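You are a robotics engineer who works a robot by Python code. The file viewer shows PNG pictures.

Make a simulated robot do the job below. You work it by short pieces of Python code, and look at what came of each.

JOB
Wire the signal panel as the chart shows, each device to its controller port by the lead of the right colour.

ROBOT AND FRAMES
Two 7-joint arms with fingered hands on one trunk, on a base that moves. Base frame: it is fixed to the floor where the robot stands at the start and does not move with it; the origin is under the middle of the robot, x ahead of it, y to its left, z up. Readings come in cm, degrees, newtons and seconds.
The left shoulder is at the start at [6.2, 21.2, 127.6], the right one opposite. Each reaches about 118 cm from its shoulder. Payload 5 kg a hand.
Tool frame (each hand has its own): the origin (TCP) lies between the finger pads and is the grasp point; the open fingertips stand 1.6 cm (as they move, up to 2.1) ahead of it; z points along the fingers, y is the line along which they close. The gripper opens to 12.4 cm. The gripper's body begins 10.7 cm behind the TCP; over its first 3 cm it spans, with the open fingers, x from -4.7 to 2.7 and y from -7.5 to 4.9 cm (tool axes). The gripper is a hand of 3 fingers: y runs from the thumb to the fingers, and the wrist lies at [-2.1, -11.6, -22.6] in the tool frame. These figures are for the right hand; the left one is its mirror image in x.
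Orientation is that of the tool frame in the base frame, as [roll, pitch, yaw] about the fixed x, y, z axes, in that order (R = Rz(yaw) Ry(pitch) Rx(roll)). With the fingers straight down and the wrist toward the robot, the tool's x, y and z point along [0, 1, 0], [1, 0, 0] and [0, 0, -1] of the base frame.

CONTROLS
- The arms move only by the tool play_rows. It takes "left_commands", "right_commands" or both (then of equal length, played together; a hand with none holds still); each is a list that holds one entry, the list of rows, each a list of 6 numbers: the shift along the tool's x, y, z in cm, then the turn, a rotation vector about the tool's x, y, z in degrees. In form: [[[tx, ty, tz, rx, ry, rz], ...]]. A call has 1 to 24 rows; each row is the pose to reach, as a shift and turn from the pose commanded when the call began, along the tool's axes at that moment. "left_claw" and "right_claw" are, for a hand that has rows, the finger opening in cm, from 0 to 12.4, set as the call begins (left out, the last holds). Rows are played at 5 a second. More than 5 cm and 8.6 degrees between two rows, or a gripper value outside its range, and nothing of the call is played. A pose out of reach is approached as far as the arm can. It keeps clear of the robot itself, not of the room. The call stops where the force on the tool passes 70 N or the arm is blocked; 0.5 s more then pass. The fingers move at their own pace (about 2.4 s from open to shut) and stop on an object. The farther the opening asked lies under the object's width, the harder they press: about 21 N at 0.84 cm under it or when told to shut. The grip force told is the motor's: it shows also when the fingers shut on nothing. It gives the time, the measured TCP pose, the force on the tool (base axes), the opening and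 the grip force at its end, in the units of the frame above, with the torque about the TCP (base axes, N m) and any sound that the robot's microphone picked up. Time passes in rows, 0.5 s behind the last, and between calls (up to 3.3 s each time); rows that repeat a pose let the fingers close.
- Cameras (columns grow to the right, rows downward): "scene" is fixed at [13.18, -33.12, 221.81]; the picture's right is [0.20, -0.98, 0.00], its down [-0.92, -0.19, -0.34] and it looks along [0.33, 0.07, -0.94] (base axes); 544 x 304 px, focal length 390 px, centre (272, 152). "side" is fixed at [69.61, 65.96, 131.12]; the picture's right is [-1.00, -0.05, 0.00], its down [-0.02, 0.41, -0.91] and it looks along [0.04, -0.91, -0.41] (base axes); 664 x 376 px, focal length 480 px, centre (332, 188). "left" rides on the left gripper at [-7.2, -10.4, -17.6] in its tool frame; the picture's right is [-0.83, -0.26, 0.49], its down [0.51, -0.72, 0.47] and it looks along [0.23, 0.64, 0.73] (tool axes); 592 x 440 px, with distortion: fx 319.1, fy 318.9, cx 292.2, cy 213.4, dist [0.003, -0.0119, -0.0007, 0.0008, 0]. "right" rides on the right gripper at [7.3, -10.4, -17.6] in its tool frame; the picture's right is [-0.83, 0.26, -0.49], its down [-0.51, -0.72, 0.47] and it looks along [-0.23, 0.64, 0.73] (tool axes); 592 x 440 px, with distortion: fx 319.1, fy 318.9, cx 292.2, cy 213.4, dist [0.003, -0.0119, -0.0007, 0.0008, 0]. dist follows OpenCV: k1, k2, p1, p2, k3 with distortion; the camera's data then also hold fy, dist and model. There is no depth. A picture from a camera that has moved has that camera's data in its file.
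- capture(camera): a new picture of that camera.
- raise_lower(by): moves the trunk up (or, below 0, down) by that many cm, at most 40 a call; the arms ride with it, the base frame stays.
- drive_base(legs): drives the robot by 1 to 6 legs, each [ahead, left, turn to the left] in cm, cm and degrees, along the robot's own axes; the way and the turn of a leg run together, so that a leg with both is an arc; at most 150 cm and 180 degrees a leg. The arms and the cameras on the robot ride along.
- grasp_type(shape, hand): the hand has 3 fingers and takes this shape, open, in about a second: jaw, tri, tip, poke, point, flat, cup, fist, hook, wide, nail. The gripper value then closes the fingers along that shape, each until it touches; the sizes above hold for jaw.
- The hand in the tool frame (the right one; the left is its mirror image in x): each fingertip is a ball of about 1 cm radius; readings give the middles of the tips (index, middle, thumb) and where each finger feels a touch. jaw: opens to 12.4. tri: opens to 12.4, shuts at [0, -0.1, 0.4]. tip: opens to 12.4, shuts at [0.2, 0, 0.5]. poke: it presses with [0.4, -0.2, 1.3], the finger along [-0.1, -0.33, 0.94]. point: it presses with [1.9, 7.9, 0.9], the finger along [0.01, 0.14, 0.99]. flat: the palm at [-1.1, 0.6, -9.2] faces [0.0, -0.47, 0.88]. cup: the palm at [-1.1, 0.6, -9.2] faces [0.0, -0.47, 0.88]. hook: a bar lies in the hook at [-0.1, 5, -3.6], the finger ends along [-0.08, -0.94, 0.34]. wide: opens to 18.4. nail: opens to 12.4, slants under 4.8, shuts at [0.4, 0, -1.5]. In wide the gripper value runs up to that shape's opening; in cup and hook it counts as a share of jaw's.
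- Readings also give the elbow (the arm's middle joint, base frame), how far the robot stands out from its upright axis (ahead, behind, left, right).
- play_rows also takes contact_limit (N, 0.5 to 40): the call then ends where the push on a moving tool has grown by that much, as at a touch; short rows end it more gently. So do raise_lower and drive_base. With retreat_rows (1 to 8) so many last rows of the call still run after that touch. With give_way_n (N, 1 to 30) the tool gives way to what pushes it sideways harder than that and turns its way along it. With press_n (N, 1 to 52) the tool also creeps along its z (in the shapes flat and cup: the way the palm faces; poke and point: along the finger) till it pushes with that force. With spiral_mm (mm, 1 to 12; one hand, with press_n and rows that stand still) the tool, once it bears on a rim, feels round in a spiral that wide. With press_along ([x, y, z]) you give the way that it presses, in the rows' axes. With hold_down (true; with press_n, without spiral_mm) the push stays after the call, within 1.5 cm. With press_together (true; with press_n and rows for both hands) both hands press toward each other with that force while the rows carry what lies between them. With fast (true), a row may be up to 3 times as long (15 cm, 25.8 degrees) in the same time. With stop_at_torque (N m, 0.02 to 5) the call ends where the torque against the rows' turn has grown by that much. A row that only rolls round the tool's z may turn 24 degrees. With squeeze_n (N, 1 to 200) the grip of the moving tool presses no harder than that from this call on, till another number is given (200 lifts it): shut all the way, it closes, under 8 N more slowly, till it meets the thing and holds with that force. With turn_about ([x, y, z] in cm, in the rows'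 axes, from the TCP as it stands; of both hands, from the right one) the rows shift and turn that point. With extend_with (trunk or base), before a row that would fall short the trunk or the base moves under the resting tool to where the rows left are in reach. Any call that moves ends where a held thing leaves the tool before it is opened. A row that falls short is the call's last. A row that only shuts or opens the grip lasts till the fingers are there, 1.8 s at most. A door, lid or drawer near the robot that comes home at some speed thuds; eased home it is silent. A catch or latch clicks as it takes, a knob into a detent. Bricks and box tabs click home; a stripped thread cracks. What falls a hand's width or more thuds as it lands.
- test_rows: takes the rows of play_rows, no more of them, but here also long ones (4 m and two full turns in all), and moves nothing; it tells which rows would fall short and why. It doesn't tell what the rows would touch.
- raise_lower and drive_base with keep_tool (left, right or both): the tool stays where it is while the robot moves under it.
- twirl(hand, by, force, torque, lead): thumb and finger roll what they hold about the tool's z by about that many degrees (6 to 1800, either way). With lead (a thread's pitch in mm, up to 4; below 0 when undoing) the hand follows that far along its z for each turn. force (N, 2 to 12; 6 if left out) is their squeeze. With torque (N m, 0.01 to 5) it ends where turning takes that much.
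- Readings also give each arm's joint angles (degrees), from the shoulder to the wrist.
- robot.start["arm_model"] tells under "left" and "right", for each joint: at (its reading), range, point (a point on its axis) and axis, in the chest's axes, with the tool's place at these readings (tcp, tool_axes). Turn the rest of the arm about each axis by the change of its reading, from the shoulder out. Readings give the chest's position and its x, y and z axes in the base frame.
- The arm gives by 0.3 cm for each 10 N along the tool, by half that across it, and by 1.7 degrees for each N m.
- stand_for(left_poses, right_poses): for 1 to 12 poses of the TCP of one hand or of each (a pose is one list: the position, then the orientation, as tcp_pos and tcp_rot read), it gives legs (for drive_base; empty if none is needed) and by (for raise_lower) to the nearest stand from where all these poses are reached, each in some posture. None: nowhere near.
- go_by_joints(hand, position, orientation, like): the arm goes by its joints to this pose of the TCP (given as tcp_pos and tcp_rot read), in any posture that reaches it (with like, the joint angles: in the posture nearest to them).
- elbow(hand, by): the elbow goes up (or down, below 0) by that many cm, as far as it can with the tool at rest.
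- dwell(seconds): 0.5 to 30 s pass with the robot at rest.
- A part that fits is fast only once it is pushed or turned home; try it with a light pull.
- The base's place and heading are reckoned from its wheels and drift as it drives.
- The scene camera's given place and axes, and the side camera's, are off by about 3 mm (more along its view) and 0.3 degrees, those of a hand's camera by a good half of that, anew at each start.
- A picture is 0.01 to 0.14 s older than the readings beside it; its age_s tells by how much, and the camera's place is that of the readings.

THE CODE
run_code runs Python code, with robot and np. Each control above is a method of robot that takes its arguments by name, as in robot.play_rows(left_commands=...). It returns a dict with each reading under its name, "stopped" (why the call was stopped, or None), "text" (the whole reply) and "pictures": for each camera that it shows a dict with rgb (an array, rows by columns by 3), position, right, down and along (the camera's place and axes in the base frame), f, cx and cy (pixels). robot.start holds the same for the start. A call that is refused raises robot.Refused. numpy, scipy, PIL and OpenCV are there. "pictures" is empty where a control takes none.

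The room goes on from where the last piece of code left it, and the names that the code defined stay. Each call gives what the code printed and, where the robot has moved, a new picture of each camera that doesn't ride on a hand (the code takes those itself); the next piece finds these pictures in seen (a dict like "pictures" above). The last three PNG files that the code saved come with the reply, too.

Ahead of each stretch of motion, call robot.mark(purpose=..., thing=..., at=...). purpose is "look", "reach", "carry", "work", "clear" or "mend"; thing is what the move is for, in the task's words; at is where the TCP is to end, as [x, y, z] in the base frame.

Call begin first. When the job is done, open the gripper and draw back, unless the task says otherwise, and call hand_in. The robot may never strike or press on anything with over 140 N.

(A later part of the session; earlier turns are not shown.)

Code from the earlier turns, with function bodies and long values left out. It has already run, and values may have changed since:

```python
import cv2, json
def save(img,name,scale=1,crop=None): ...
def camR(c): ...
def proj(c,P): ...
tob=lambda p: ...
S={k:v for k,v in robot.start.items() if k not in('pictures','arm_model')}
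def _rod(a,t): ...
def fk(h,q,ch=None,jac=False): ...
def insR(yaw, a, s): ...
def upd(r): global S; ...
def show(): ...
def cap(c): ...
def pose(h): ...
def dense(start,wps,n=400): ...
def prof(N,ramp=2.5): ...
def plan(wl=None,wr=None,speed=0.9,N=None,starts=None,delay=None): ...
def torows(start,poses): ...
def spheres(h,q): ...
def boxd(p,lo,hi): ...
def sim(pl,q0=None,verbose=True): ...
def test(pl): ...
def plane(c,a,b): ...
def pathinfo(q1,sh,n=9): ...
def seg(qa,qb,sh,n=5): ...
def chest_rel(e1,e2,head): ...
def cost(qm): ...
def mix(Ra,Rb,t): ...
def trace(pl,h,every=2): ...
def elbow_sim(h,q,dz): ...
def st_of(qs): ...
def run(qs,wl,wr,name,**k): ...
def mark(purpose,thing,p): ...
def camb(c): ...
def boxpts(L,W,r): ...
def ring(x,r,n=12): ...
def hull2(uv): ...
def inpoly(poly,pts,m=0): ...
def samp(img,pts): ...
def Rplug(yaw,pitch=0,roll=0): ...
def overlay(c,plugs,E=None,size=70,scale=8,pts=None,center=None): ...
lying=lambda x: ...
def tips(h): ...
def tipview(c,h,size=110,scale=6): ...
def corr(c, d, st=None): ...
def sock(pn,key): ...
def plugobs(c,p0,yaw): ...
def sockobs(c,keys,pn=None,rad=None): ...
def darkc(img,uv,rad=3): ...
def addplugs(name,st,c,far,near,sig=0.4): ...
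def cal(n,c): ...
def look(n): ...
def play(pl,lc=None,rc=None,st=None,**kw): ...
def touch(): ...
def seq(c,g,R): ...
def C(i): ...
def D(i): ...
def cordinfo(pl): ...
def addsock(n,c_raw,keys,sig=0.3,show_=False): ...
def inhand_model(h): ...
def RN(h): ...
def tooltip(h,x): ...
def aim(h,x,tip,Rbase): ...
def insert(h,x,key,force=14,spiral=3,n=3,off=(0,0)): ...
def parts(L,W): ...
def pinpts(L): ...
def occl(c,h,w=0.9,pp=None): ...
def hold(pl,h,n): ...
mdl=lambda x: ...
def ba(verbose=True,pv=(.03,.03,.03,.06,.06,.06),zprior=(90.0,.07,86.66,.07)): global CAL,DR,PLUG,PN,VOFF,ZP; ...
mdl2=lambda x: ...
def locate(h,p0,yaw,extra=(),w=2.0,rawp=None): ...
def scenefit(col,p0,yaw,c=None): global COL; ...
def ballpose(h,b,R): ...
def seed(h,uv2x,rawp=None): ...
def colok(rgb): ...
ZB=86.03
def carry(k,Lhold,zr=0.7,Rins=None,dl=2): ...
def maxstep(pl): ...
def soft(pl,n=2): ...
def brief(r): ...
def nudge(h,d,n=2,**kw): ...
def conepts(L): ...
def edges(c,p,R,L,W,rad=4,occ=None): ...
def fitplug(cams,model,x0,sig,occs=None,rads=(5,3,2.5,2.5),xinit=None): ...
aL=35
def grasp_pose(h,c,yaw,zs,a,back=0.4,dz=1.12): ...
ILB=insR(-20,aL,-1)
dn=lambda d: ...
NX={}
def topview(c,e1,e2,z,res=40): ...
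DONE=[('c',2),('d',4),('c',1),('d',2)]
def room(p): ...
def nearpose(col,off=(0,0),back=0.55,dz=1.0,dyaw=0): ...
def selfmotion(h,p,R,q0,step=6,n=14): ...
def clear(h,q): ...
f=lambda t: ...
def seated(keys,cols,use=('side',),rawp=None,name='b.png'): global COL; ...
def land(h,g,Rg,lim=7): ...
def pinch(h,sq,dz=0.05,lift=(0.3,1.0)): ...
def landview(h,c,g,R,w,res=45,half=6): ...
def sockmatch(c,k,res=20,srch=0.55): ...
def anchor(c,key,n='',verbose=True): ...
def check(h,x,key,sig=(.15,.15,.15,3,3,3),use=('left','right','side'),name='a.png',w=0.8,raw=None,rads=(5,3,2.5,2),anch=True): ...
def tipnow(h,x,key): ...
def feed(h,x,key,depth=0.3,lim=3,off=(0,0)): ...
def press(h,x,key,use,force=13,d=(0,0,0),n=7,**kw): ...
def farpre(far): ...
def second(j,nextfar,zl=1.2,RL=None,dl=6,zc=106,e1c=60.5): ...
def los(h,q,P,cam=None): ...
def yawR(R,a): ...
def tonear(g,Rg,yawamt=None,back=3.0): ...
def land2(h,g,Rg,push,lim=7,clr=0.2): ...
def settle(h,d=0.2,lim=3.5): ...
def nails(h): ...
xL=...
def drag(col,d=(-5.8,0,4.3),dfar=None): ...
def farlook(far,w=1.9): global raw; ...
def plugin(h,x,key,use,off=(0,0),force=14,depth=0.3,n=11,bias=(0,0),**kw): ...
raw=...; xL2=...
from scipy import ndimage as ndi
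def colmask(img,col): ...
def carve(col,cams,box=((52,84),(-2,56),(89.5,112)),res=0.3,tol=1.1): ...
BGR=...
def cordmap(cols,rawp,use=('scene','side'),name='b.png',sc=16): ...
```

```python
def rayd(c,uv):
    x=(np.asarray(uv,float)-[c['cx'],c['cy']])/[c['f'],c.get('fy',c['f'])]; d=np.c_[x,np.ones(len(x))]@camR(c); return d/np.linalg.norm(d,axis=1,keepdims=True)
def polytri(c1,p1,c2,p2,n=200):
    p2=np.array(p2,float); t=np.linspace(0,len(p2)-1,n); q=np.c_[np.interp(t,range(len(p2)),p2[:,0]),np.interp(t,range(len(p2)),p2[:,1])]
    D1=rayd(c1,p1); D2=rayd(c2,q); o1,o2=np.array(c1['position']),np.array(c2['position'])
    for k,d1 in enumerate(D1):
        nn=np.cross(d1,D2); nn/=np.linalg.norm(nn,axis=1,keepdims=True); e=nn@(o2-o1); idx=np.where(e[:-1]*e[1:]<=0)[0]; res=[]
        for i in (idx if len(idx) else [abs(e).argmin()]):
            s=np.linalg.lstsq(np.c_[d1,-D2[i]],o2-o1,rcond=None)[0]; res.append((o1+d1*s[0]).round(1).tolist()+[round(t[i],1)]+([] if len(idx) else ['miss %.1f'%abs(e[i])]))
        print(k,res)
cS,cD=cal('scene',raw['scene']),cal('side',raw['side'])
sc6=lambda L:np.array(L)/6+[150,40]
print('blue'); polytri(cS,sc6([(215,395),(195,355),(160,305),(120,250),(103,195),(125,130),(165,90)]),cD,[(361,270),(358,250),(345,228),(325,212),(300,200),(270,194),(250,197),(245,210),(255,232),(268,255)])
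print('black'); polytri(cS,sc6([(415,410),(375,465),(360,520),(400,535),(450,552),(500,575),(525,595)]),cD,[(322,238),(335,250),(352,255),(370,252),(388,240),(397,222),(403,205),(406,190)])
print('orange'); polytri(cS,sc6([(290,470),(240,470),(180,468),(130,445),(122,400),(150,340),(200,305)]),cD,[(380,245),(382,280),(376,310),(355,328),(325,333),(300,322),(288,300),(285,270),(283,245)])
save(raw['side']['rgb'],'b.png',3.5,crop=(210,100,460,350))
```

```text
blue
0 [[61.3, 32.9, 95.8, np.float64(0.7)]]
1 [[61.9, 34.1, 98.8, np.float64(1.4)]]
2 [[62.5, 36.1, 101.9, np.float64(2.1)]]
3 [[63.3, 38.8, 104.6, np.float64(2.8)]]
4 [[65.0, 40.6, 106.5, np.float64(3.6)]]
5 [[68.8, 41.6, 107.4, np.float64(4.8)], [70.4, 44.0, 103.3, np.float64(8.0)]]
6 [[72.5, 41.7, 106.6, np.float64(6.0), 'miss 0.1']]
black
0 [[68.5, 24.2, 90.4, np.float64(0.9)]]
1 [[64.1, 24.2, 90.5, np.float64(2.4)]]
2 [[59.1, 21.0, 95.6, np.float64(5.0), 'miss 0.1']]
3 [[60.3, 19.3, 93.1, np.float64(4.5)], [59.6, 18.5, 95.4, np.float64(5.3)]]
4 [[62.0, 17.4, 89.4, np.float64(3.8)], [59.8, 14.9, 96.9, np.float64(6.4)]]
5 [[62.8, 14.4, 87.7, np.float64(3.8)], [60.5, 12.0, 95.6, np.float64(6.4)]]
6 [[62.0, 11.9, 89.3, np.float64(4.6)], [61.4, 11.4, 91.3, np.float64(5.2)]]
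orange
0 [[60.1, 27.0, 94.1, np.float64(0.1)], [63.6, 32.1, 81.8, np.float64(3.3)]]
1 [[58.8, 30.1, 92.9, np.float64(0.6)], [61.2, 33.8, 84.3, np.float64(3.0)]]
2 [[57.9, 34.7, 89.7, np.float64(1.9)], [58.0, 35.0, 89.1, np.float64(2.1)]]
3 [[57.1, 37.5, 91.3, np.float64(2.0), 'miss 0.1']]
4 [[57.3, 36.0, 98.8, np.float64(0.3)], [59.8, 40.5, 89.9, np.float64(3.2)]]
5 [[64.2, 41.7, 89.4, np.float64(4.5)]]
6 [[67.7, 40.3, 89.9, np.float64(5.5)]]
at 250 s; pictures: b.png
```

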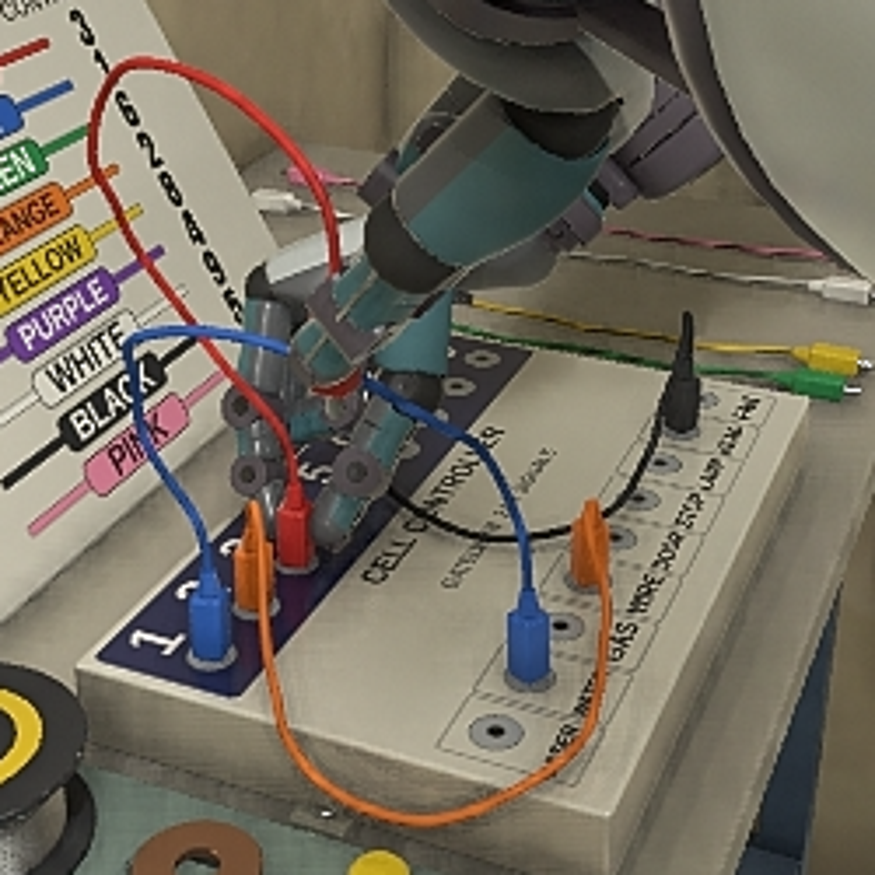

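```python
xL=xL2
def second(j,nextfar,zl=1.4,RL=None,dl=6,zc=106,e1c=60.5,wl=None):
    pr_,Rr=pose('right'); pl_,Rl=pose('left'); RL=ILB if RL is None else RL
    tgL=aim('left',xL,D(j)+[0,0,zl],RL)
    hv,Rh=farpre(nextfar) if not isinstance(nextfar,dict) else (nextfar['p'],nextfar['R']); fr=lambda t:pr_[1]+(hv[1]-pr_[1])*t; fl=lambda t:pl_[1]+(tgL[0][1]-pl_[1])*t
    wr=[(pr_+[0,-0.1,0.7],Rr),(pr_+[0,-2.6,4.5],Rr),([77,fr(.33),105],mix(Rr,Rh,.28)),([85 if fr(.72)>-6 else 86,fr(.72),102],mix(Rr,Rh,.75)),(hv+[-0.8,0.3,2.5],Rh),(hv,Rh)]
    w_=wl(tgL,pl_,Rl) if wl else [([e1c+1,fl(.5),zc],mix(Rl,tgL[1],.5)),(tgL[0]+[0.2,(fl(.85)-tgL[0][1]),6.5],mix(Rl,tgL[1],.93)),(tgL[0]+[0,0.1,2.2],tgL[1]),tgL]
    pl=soft(plan(w_,wr,speed=0.92,delay={'right':2,'left':dl})); sim(pl); print(maxstep(pl)); test(pl)
    return pl,tgL
WAIT=np.array([91.,-16.5])
pl,tgL=second(1,WAIT,RL=insR(-85,aL,-1),dl=8,wl=lambda t,p,R:[(p+[-3.5,0.3,-1],mix(R,t[1],.3)),(t[0]+[-1.6,2.2,7.5],mix(R,t[1],.8)),(t[0]+[-0.4,0.3,2.2],t[1]),t])
trace(pl,'right',4); print(tgL[0])
```

```text
rows 23 {('right', 'wall'): (2.8, 'upper', 19), ('right', 'ext'): (5.2, 'fore', 22), ('right', 'plugs'): (1.7, 'hand', 0)}
  left [ 96.  85. -91. 131.  76. -25. -44.] elbow [ 19.  80. 125.]
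  right [ 119.   49. -124.   87.   -2.   11.   28.] elbow [ 37. -45. 128.]
0.92
every row is in reach
    0 [73. 28. 92.] [ 111.   23. -110.  102.   35.  -37.  123.] [ 50. -27. 124.] 
    4 [73. 23. 99.] [ 121.   28. -113.  108.   43.  -34.  116.] [ 48. -32. 131.] 
    8 [ 77.  13. 105.] [ 138.   31. -127.  107.   48.  -21.   89.] [ 44. -34. 143.] 
    12 [ 82.   4. 104.] [ 142.   33. -137.  102.   34.   -8.   70.] [ 42. -35. 145.] 
    16 [ 85.  -7. 101.] [ 138.   40. -137.   97.   14.    1.   51.] [ 40. -41. 141.] 
    20 [ 87. -16.  91.] [ 121.   49. -125.   88.   -2.   10.   29.] [ 37. -46. 129.] 
    22 [ 88. -16.  90.] [ 119.   49. -124.   87.   -2.   11.   28.] [ 37. -45. 128.] 
[60.26 36.8  94.9 ]
at 250 s; pictures: scene, side
```

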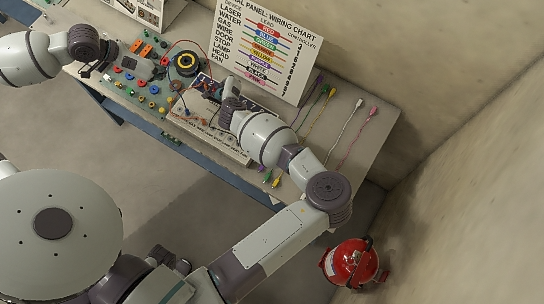

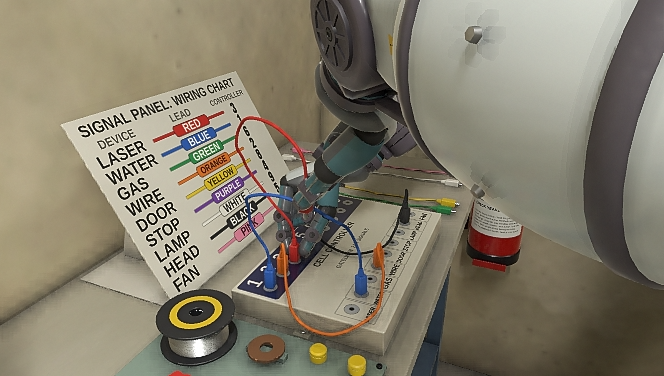

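```python
WAIT=np.array([91.5,-11.5])
pl,tgL=second(1,WAIT,RL=insR(-85,aL,-1),dl=8,wl=lambda t,p,R:[(p+[-3.5,0.3,-1],mix(R,t[1],.3)),(t[0]+[-1.6,2.2,7.5],mix(R,t[1],.8)),(t[0]+[-0.4,0.3,2.2],t[1]),t])
mark('carry','red plug to LASER',tgL[0])
r=play(pl,rc=1.9); show(); touch()
xL,raw=check('left',xL,('d',1),sig=(.25,.1,.15,3,4,4),use=('left','side'),w=0.8)
```

```text
rows 23 {('right', 'wall'): (4.9, 'upper', 19), ('right', 'plugs'): (1.7, 'hand', 0)}
  left [ 96.  85. -91. 131.  76. -25. -44.] elbow [ 19.  80. 125.]
  right [ 119.   45. -124.   89.   -4.    6.   32.] elbow [ 40. -43. 128.]
0.92
every row is in reach
left tcp [60.09 36.97 94.75] q [ 92.  85. -88. 131.  77. -25. -45.] elbow [ 19.  80. 125.] wrist [ 49.  49. 114.] F [ 0.71 -0.49 -0.4 ] w 0.67 g 5.3
right tcp [ 88.01 -11.35  90.04] q [ 119.   45. -124.   88.   -2.    6.   30.] elbow [ 40. -44. 128.] wrist [ 72. -23. 106.] F [-0.63 -0.02 -0.7 ] w 1.93 g 0.0
   left_torque: [0.02, 0.01, 0.03]
   left_fingertips: [[-0.16, 1.54, 0.6], [1.31, -0.23, -7.0], [-0.05, -1.51, 0.36]]
   left_touch: [[-0.29, 0.84, 0.44], -, [-0.08, -0.67, 0.42]]
   right_torque: [-0.01, 0.0, 0.01]
   right_fingertips: [[0.21, 1.83, 0.52], [-1.34, -0.39, -5.64], [0.02, -2.04, 0.23]]
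   left anchor [-0.04  0.01] n 1 sd [0. 0.]
   side anchor [-0.03  0.04] n 1 sd [0. 0.]
left x [ 1.14  0.1  -0.79  4.92  1.32 -6.24] rms 0.2 n [42, 13] axis [-0.01  0.04 -1.  ] tip-sock [0.12 0.09 1.21]
at 256 s; pictures: scene, side, a.png
```

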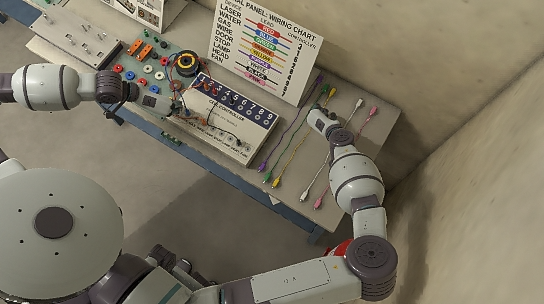

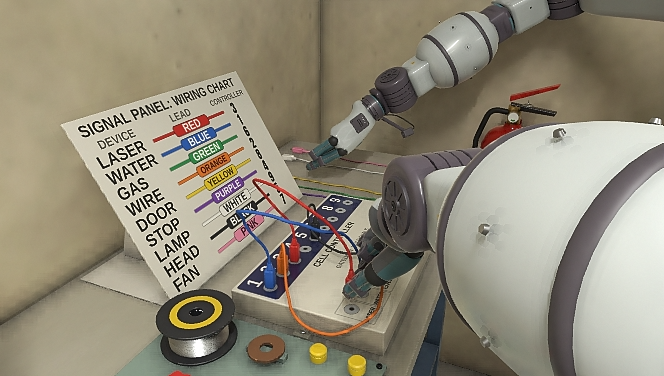

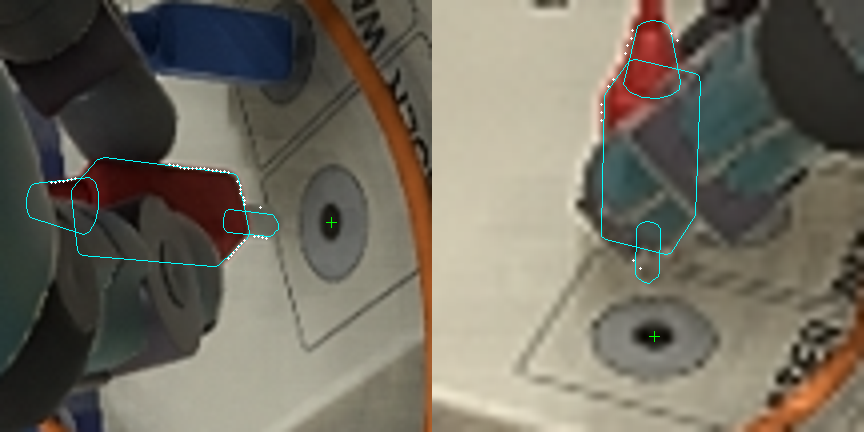

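```python
R_=pose('left')[1]
xL,ok=plugin('left',xL,('d',1),('left','side'),force=13.5,depth=0.35,n=12,bias=-0.08*R_[:2,1],squeeze_n=17); print(ok); touch()
```

```text
NOTE stopped in row 6 (left hand): the force on the tool changed by as much as was asked; the commanded pose now lies on the row's line, as far along as the tool got ["stopped in row 6 (left hand): the force on the tool changed by as much as was asked; the commanded pose now lies on the row's line, as far along as the tool got"]
fed: tip-sock [ 0.05 -0.14 -0.15] F [ 0.84 -0.55  0.  ] g 7.4
   left no socket seen
   side no socket seen
left x [ 1.14 -0.01 -0.86  6.11 -0.65 -6.2 ] rms 0.16 n [45, 10] axis [-0.03 -0.   -1.  ] tip-sock [-0.01 -0.02 -0.16]
['time_s: 261.0', 'heard: snap']
tcp [59.96 37.   92.36] F [-1.01  1.01 13.9 ] g 17.2 tilt [-6.37  0.9   4.81]
   left no socket seen
   side no socket seen
left x [  0.91   0.29  -0.79   6.96   3.44 -10.18] rms 0.11 n [29, 11] axis [ 0.04  0.07 -1.  ] tip-sock [ 0.11 -0.01 -0.92]
True
   left_torque: [-0.04, 0.0, -0.03]
   left_fingertips: [[-0.43, 1.42, 0.54], [1.33, -0.32, -7.06], [0.16, -1.34, 0.31]]
   left_touch: [[-0.29, 0.77, 0.56], -, [-0.14, -0.57, 0.4]]
   right_torque: [-0.02, -0.03, -0.01]
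   right_fingertips: [[0.21, 1.83, 0.52], [-1.34, -0.39, -5.64], [0.02, -2.04, 0.23]]
at 261 s; pictures: scene, side, b.png, a.png
```

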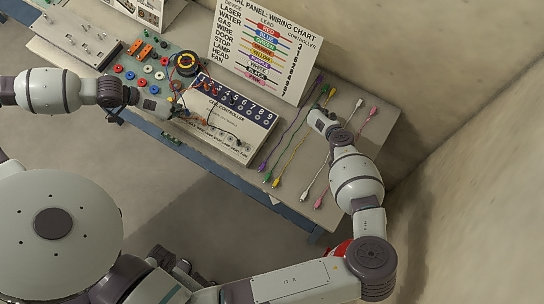

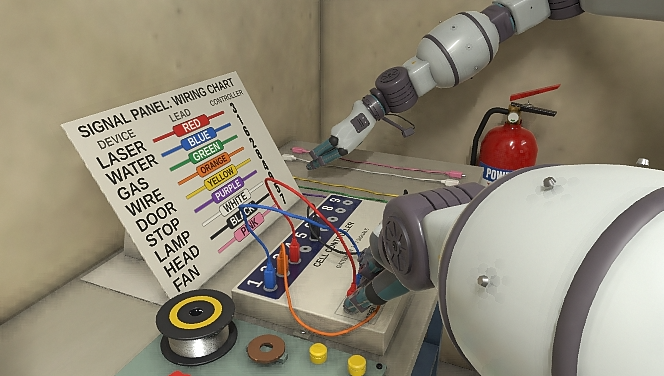

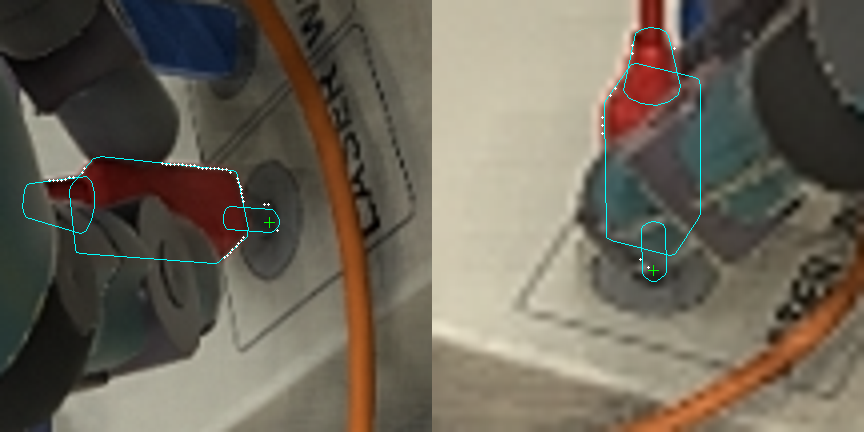

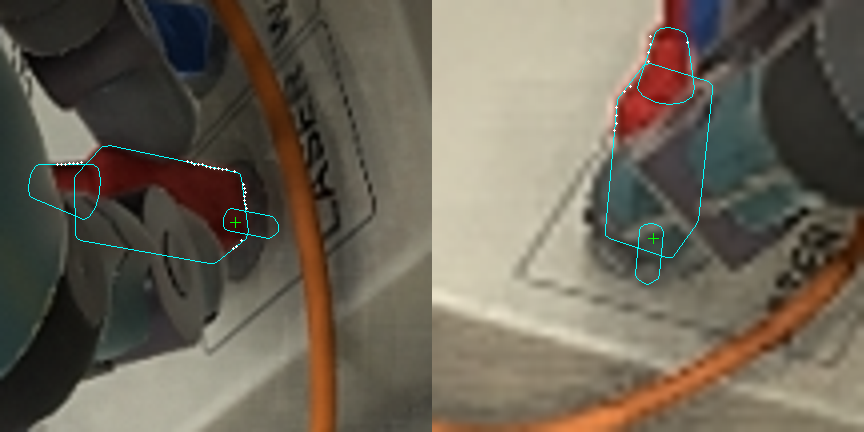

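```python
DONE.append(('d',1))
raw={n:cap(n) for n in('scene',)}
for k in('white','yellow','green','purple','pink'):
    x,n=scenefit(k,NX[k],180); print(k,x,n)
    if n>7: NX[k]=x
COL='green'; g,Rg=nearpose('green',(0,0.0),back=0.55)
def tonear(g,Rg,back=3.5,e1m=57,pit=.15):
    p,R=pose('left'); pre=g+Rg@[0,0,-2.6]+[0,0,0.6]; f=lambda t:p[1]+(pre[1]-p[1])*t
    ya=np.degrees(np.arctan2(Rg[1,1],Rg[0,1])-np.arctan2(R[1,1],R[0,1]))
    Rm=mix(yawR(R,ya),Rg,pit); e2m=f(.55)
    wl=[(p+[0,0,0.6],R),(p-R[:,2]*back+[0,0,1.5],R),([e1m,e2m,103],Rm),(pre+[1.0,0.8,4.5],mix(Rm,Rg,.92)),(pre,Rg)]
    pl=soft(plan(wl,None,speed=0.95,delay={'left':2})); sim({'left':pl['left']+[(g,Rg)]}); print(len(pl['left']),maxstep(pl)); test(pl); return pl
pl=tonear(g,Rg,pit=.3); trace(pl,'left',3)
save(topview(cal('scene',raw['scene']),(50,80),(-12,44),PN[2]+0.3,18),'a.png')
```

```text
white [ 56.96 -19.19  86.68 179.82] 15
yellow [ 55.63  -8.15  86.68 180.01] 15
green [ 56.13  -4.42  86.68 180.01] 14
purple [ 58.73  -0.81  86.68 180.02] 12
pink [ 56.74 -24.67  86.68 180.9 ] 15
rows 21 {('left', 'bench'): (3.5, 'hand', 20), ('left', 'box'): (1.7, 'wrist', 20), ('left', 'plugs'): (1.8, 'fore', 20), 'arms': (5.4, 'hand', 'hand', 16)}
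  left [ 89.  18. -85.  72. 130. -77. -24.] elbow [ 51.  41. 108.]
20 0.91
every row is in reach
    0 [60. 37. 92.] [ 89.  85. -89. 129.  77. -20. -48.] [ 18.  80. 125.] 
    3 [58. 37. 97.] [ 92.  89. -87. 133.  80. -23. -48.] [ 16.  80. 126.] 
    6 [ 57.  25. 102.] [ 99.  73. -82. 134.  81. -42. -28.] [ 28.  77. 124.] 
    9 [ 57.  12. 103.] [103.  52. -81. 124.  93. -54. -17.] [ 42.  67. 122.] 
    12 [ 59.   4. 101.] [101.  37. -82. 104. 111. -63. -18.] [ 50.  56. 119.] 
    15 [60. -3. 96.] [ 96.  23. -82.  81. 126. -74. -21.] [ 53.  46. 114.] 
    18 [59. -5. 90.] [ 90.  17. -84.  69. 130. -79. -24.] [ 52.  41. 109.] 
    19 [59. -5. 89.] [ 90.  17. -84.  69. 130. -79. -24.] [ 52.  40. 109.]
at 261 s; pictures: scene, side, a.png
```

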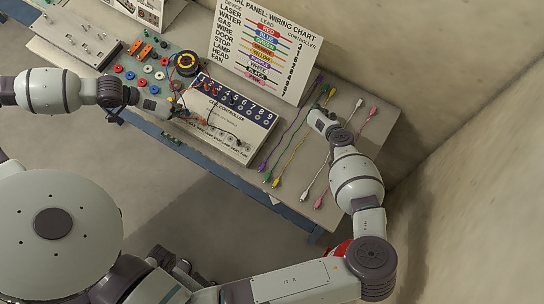

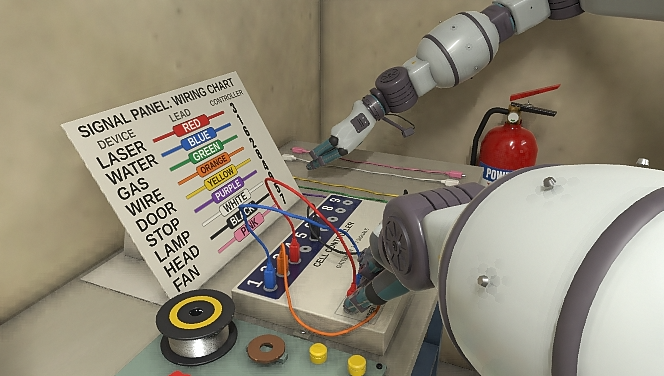

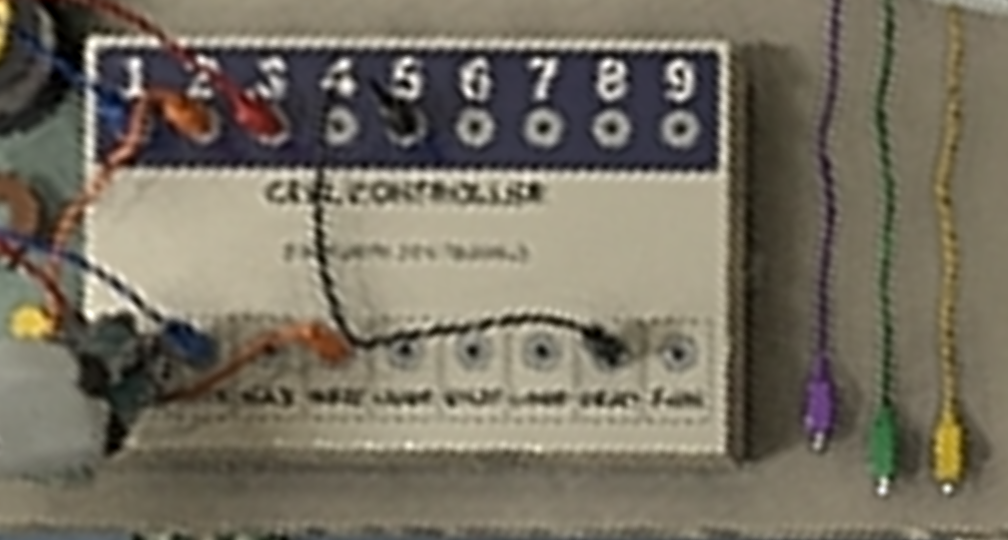

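```python
raw={n:cap(n) for n in('scene','left','side','right')}
save(raw['left']['rgb'],'a.png',1.8); save(raw['scene']['rgb'],'b.png',8,crop=(190,80,290,160)); save(raw['side']['rgb'],'c.png',5,crop=(260,170,420,300))
```

```text
at 261 s; pictures: a.png, b.png, c.png
```

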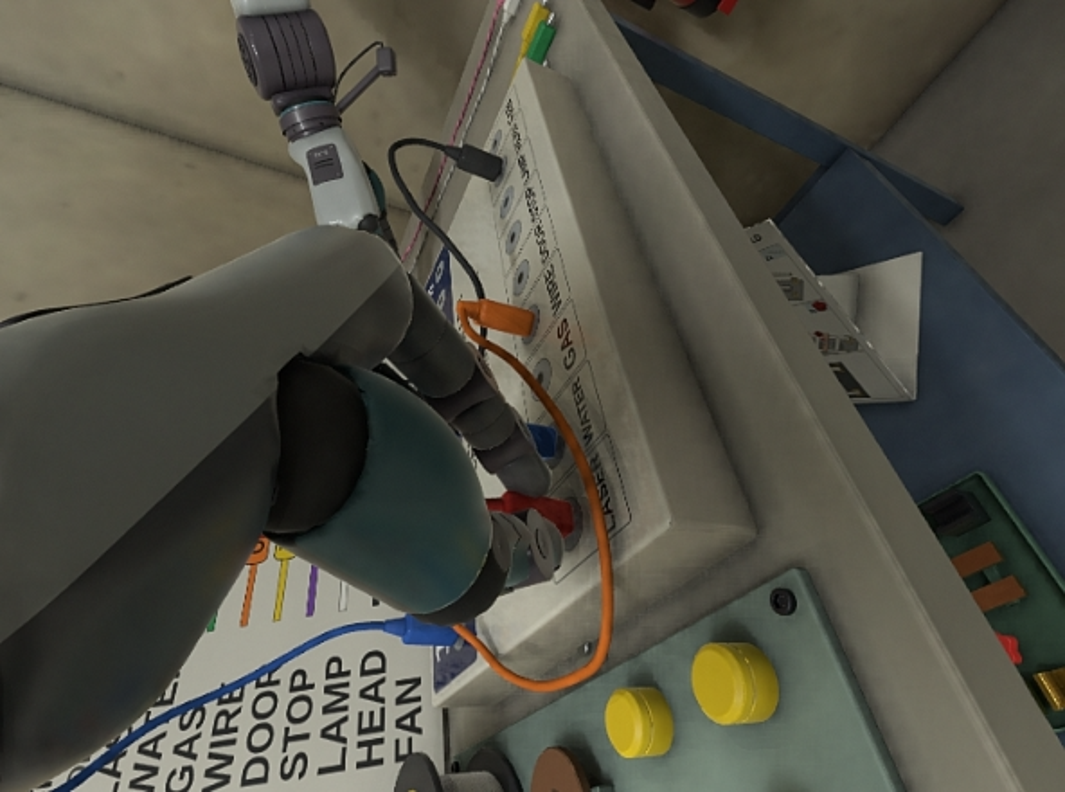

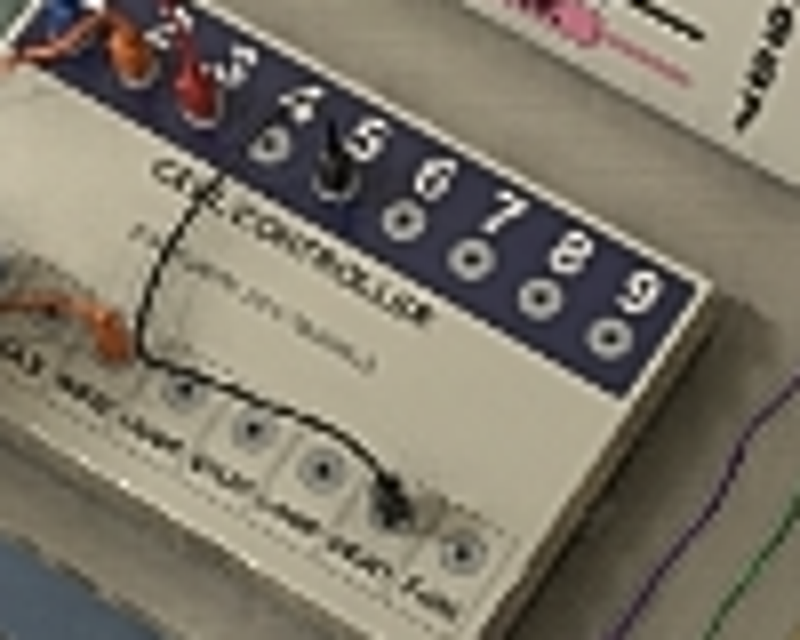

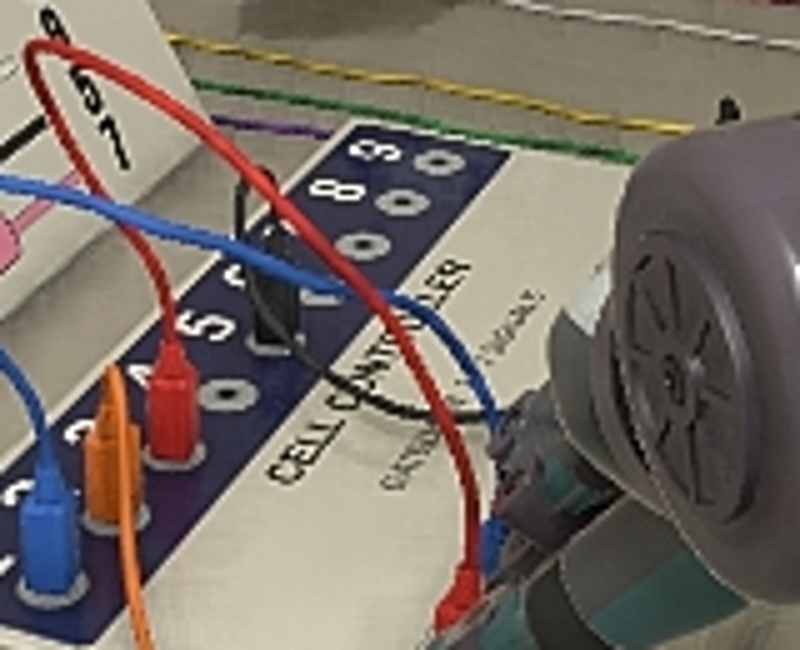

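```python
cS,cD,cL=cal('scene',raw['scene']),cal('side',raw['side']),cal('left',raw['left'])
s8=lambda L:np.array(L)/8+[190,80]
print('black scene/left'); polytri(cS,s8([(385,470),(350,437),(320,420),(270,403),(220,385),(180,370),(145,358),(140,330),(150,285)]),cL,np.array([(447,152),(425,142),(402,143),(391,158),(400,190),(430,225),(462,260),(480,290),(485,325),(482,355)])/1.8)
print('black scene/side'); polytri(cS,s8([(150,285),(175,235),(210,185),(245,135),(290,115),(332,120)]),cD,np.array([(490,415),(440,415),(380,402),(320,372),(270,325),(245,275),(238,215),(245,180),(265,170),(272,200)])/5+[260,170])
print('orange scene/left'); polytri(cS,s8([(85,305),(60,298),(30,302),(0,303)]),cL,np.array([(475,312),(462,305),(463,325),(490,348),(525,378),(560,420),(585,465),(603,530)])/1.8)
```

```text
black scene/left
0 [[60.5, 10.1, 95.4, np.float64(1.0)]]
1 [[60.5, 11.7, 97.1, np.float64(2.2)]]
2 [[60.4, 13.1, 97.4, np.float64(2.7)]]
3 [[59.9, 15.3, 97.7, np.float64(3.2)]]
4 [[59.5, 17.7, 97.5, np.float64(3.7)]]
5 [[59.5, 20.1, 96.2, np.float64(4.7)]]
6 [[59.9, 22.6, 94.0, np.float64(6.0)]]
7 [[61.4, 24.2, 92.3, np.float64(7.5)]]
8 [[63.7, 25.4, 91.5, np.float64(9.0), 'miss 0.1']]
black scene/side
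0 [[63.7, 25.5, 91.4, np.float64(0.0), 'miss 0.3']]
1 [[66.4, 25.9, 91.3, np.float64(1.4)]]
2 [[69.3, 25.8, 91.8, np.float64(2.8)]]
3 [[71.8, 25.3, 93.2, np.float64(4.2)]]
4 [[73.3, 23.7, 94.2, np.float64(5.3)], [72.6, 23.0, 96.1, np.float64(9.0)]]
5 [[74.2, 22.0, 94.0, np.float64(5.7)], [73.4, 21.3, 95.8, np.float64(8.4)]]
orange scene/left
0 [[60.6, 26.4, 93.8, np.float64(1.8)]]
1 [[61.5, 29.3, 89.9, np.float64(4.3)]]
2 [[60.2, 29.8, 91.1, np.float64(4.0)]]
3 [[59.3, 30.7, 91.7, np.float64(4.0)]]
at 261 s; pictures: none, as the robot has not moved
```

```python
def tohover(g,Rg,back=3.5,e1m=57,pit=.3,zh=6.5):
    p,R=pose('left'); pre=g+Rg@[0,0,-2.6]+[0,0,0.3]; hov=pre+[0.8,0.8,zh]; f=lambda t:p[1]+(hov[1]-p[1])*t
    ya=np.degrees(np.arctan2(Rg[1,1],Rg[0,1])-np.arctan2(R[1,1],R[0,1])); Rm=mix(yawR(R,ya),Rg,pit)
    wl=[(p+[0,0,0.6],R),(p-R[:,2]*back+[0,0,1.5],R),([e1m,f(.58),103],Rm),(hov,Rg)]
    pl=plan(wl,None,speed=0.95,delay={'left':2}); sim(pl); print(len(pl['left']),maxstep(pl)); test(pl); return pl,pre
pl,pre=tohover(g,Rg)
mark('reach','green lead, near plug',g)
r=play(pl,lc=1.7)
r=upd(robot.elbow(hand='left',by=6)); show()
pl=soft(plan([(pre+[0.4,0.2,2.2],Rg),(pre,Rg)],None,speed=0.6)); sim({'left':pl['left']+[(g,Rg)]})
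r=play(pl); show()
raw={n:cap(n) for n in('left',)}; ims=[]
for k in('yellow','purple','green'):
    COL=k; x,im=locate('left',NX[k],180,w=1.7); ims.append(im); globals()['X_'+k]=x
save(raw['left']['rgb'],'a.png',3,crop=(150,180,450,440))
```

```text
rows 19 {('left', 'plugs'): (5.5, 'hand', 1), 'arms': (5.5, 'hand', 'hand', 18)}
  left [ 94.  19. -82.  72. 132. -81. -20.] elbow [ 53.  42. 112.]
19 0.89
every row is in reach
left tcp [60.18 -3.86 94.9 ] q [103.  18. -98.  72. 146. -75. -27.] elbow [ 55.  42. 118.] wrist [ 80.   7. 107.] F [-0.14 -0.48  0.1 ] w 1.38 g 0.1
right tcp [ 88.12 -11.16  90.14] q [ 119.   45. -124.   89.   -2.    6.   30.] elbow [ 40. -43. 129.] wrist [ 72. -23. 106.] F [0.5  0.08 0.9 ] w 1.93 g 0.1
rows 6 {('left', 'bench'): (3.5, 'hand', 5), ('left', 'box'): (1.7, 'wrist', 5), ('left', 'plugs'): (2.8, 'fore', 5), 'arms': (5.4, 'hand', 'hand', 0)}
  left [  98.   18. -100.   72.  143.  -70.  -30.] elbow [ 54.  41. 114.]
left tcp [59.   -4.57 88.96] q [ 97.  17. -95.  70. 141. -74. -29.] elbow [ 54.  41. 113.] wrist [ 79.   6. 101.] F [-0.24  0.66  0.7 ] w 1.38 g 0.1
right tcp [ 88.12 -11.16  90.11] q [ 119.   45. -124.   89.   -2.    6.   30.] elbow [ 40. -43. 129.] wrist [ 72. -23. 106.] F [0.  0.  0.1] w 1.93 g 0.0
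left yellow [ 55.69  -8.29  86.68 180.14] 0.07 [49]
left purple [ 58.33  -0.96  86.68 179.83] 0.09 [52]
left green [ 55.91  -4.53  86.68 180.27] 0.1 [53]
at 269 s; pictures: scene, side, a.png
```

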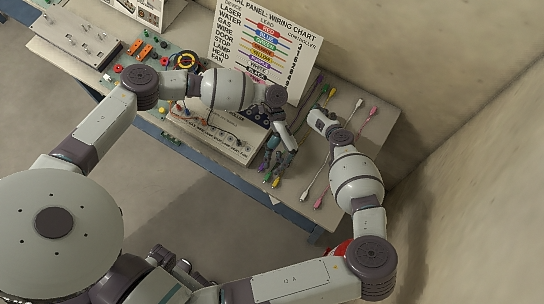

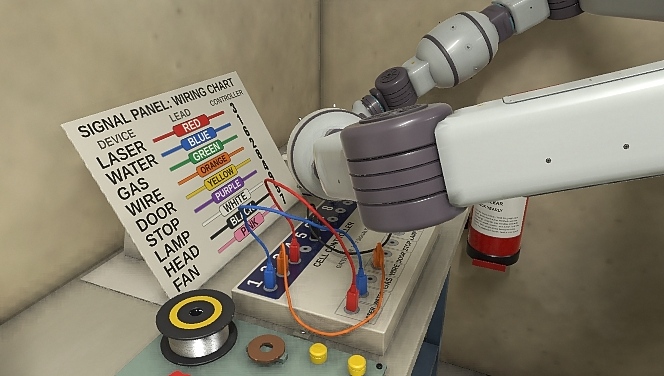

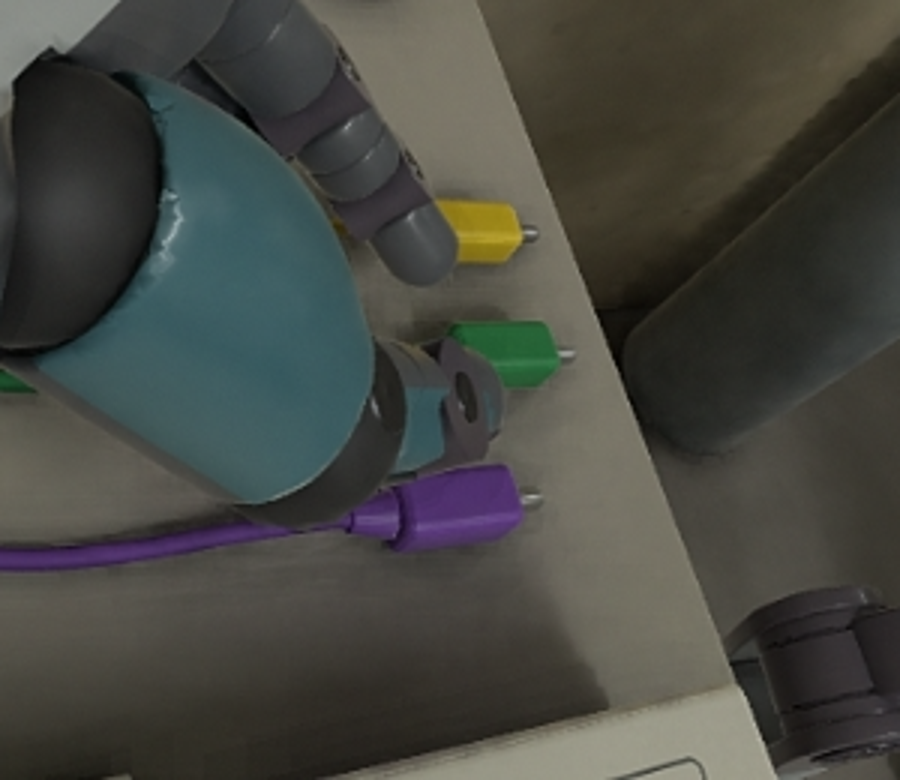

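```python
NX['green']=X_green; NX['purple']=X_purple; NX['yellow']=X_yellow
g,Rg=nearpose('green',(0,0.05),back=0.55,dz=0.95)
up=lambda dy,dz:(g+[0,dy,dz],Rg)
rows=[(g+Rg@[0,0,-1.3]+[0,0,0.55],Rg),up(0,0.52),up(-0.9,0.5),up(-1.8,0.48),up(-1.8,0.48),up(-0.8,0.45),up(-0.85,0.25),up(-1.0,0)]
mark('reach','green lead, near plug',g+[0,-1,0])
r=play({'left':rows},contact_limit=7); p,R=pose('left'); print('tcp-g',p-g,'F',tob(S['left_wrist_force']),'tips z',tips('left')[[0,2],2]-ZB,S.get('left_touch'))
raw={n:cap(n) for n in('left',)}
x,im=locate('left',NX['green']+[0,-1,0,0],180,w=1.7); save(im,'a.png'); print(grasp_pose('left',x,180,ZB,aL,back=0.55,dz=1.0)[0]-pose('left')[0]); save(raw['left']['rgb'],'b.png',3,crop=(150,180,450,440))
```

```text
tcp-g [ 0.28 -1.    0.33] F [-0.54  0.02 -0.6 ] tips z [1.35 1.39] None
left green [ 55.85  -5.67  86.68 184.98] 0.14 [63]
[-0.35 -0.19 -0.28]
at 273 s; pictures: scene, side, a.png, b.png
```

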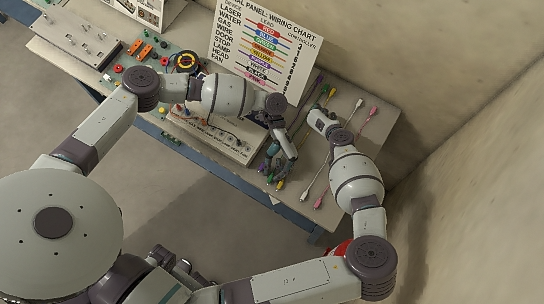

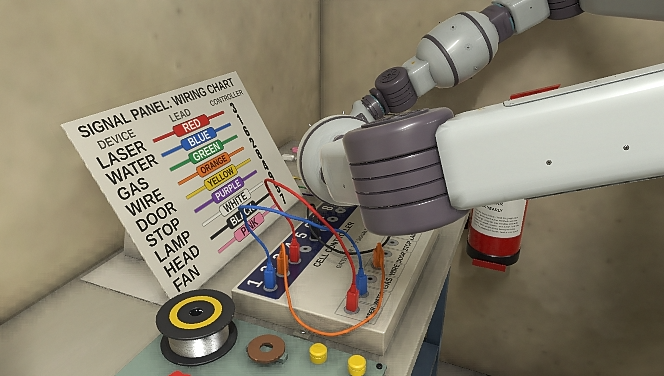

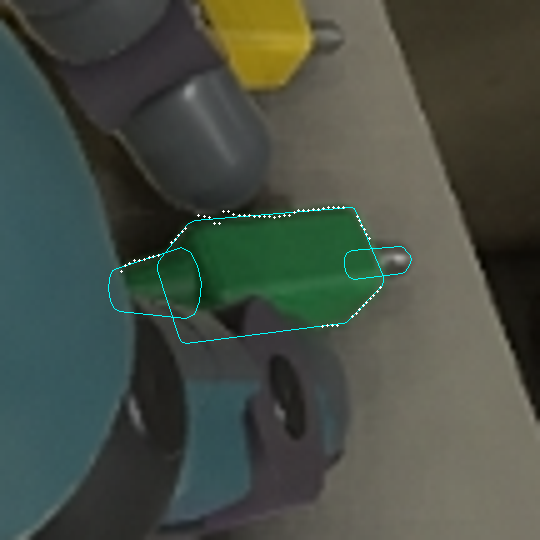

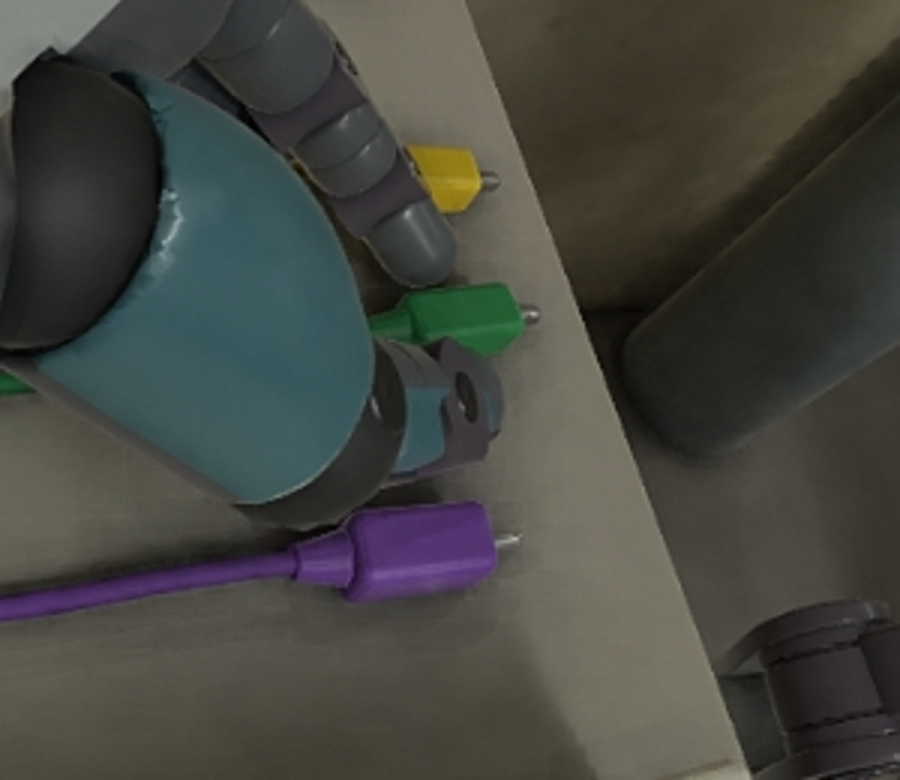

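```python
NX['green']=x; g,Rg=grasp_pose('left',x,184,ZB,aL,back=0.55,dz=1.0); g=g+[0,0.04,0]
r=play({'left':[(g+[0,0,0.25],Rg),(g+[0,0,0.05],Rg),(g-[0,0,0.15],Rg),(g-[0,0,0.3],Rg)]},contact_limit=4); p,R=pose('left'); print('tcp-g',p-g,'F',tob(S['left_wrist_force']),'tips z',tips('left')[[0,2],2]-ZB,S.get('left_touch'))
raw={n:cap(n) for n in('left',)}
x,im=locate('left',NX['green'],184,w=1.7); save(im,'b.png'); e=grasp_pose('left',x,184,ZB,aL,back=0.55,dz=1.0)[0]-pose('left')[0]; print(e)
if nails('left') and max(tips('left')[[0,2],2]-ZB)<1.3 and abs(e[0])<0.3:
    r=pinch('left',12); show()
    xL,raw=check('left',[0.95,-0.1,-0.65,5,0,-3],('d',3),sig=(.3,.08,.15,3,3,4),use=('left',),w=0.8,anch=False)
```

```text
NOTE stopped in row 2 (left hand): the force on the tool changed by as much as was asked; the commanded pose now lies on the row's line, as far along as the tool got ["stopped in row 2 (left hand): the force on the tool changed by as much as was asked; the commanded pose now lies on the row's line, as far along as the tool got"]
tcp-g [ 0.21 -0.07  0.11] F [ 0.27 -0.75  1.5 ] tips z [1.05 1.23] [[0.38, 1.86, 1.54], None, None]
left green [ 56.06  -5.69  86.68 184.04] 0.3 [59]
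[ 0.01  0.01 -0.11]
['time_s: 275.7']
w  g 5.0 F [-0.51 -0.93 -0.4 ] [[-0.31, 1.35, 0.6], [1.24, -0.35, -7.02], [0.1, -1.56, 0.46]] [[-0.22, 0.62, 0.51], None, [-0.03, -0.79, 0.32]]
left tcp [57.13 -5.62 88.54] q [ 96.  18. -96.  74. 140. -69. -26.] elbow [ 54.  42. 113.] wrist [ 76.   6. 100.] F [-0.51 -0.93 -0.4 ] w 0.34 g 5.0
right tcp [ 88.1  -11.14  90.14] q [ 119.   45. -124.   88.   -2.    6.   30.] elbow [ 40. -43. 128.] wrist [ 72. -23. 106.] F [-0.29  0.21 -0.1 ] w 1.93 g 0.0
left x [ 1.26 -0.19 -0.9   4.75  0.77 -3.68] rms 0.21 n [52] axis [-1.    0.03 -0.01] tip-sock [ -7.25 -34.59  -2.36]
at 276 s; pictures: scene, side, b.png, a.png
```

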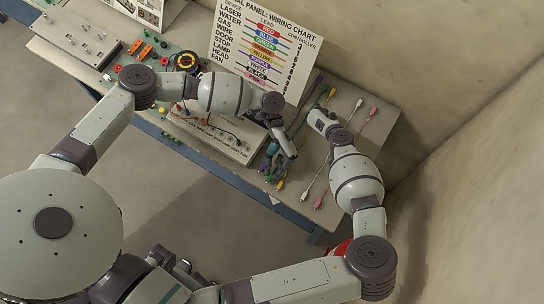

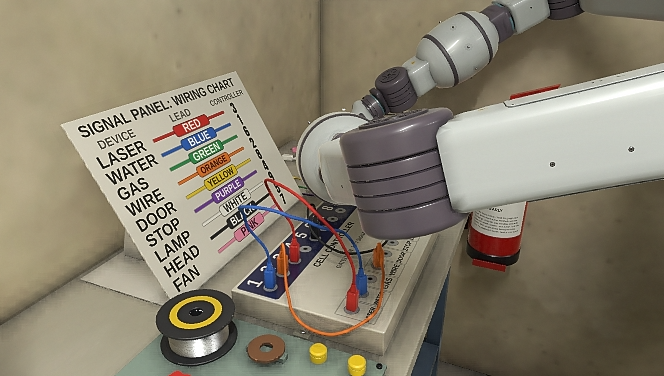

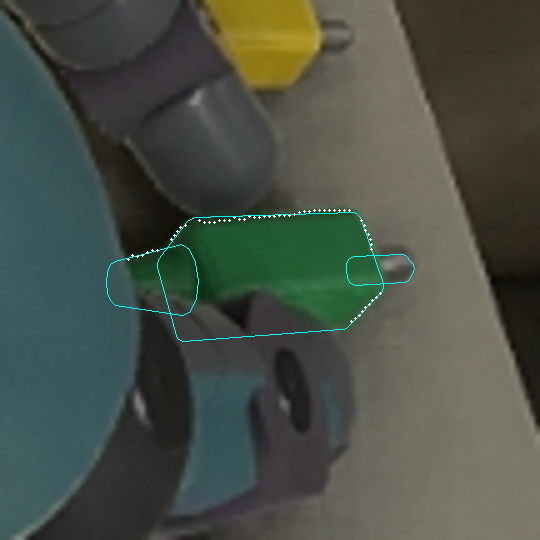

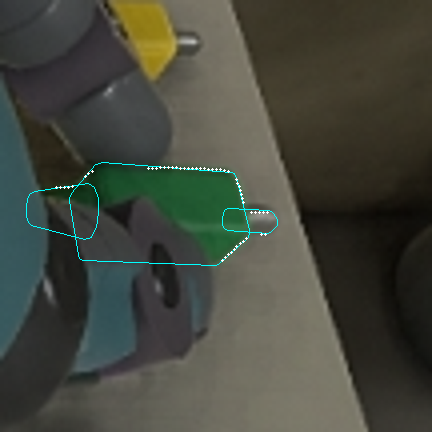

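```python
p,R=pose('left'); pc=inhand_model('left')(xL)[0]; print(pc)
mark('mend','green lead, near plug: deeper hold',p-[0,0,1.3])
r=play({'left':[(p-[0,0,0.6],R),(p-[0,0,pc[2]-ZB-0.66],R)]},contact_limit=4)
p,R=pose('left'); g,Rg=grasp_pose('left',pc,182,ZB,aL,back=0.45,dz=0.9)
r=play({'left':[(p,R),(p,R),((p+g)/2+[0,0,0.05],mix(R,Rg,.6)),(g,Rg),(g,Rg)]},lc=1.6); p,R=pose('left'); print('tcp-g',p-g,'F',tob(S['left_wrist_force']),'tips z',tips('left')[[0,2],2]-ZB,S.get('left_touch'))
raw={n:cap(n) for n in('left',)}
x,im=locate('left',pc,182,w=1.6); save(im,'b.png'); e=grasp_pose('left',x,182,ZB,aL,back=0.45,dz=1.0)[0]-pose('left')[0]; print(e)
```

```text
[55.86 -5.42 87.65]
tcp-g [ 0.03 -0.11  0.22] F [ 1.96 -0.99  9.2 ] tips z [1.22 1.46] [[0.38, 1.9, 1.52], None, [0.69, -2.05, 1.52]]
left green [ 55.83  -5.67  86.68 179.38] 0.11 [51]
[-0.06 -0.14 -0.12]
at 279 s; pictures: scene, side, b.png
```

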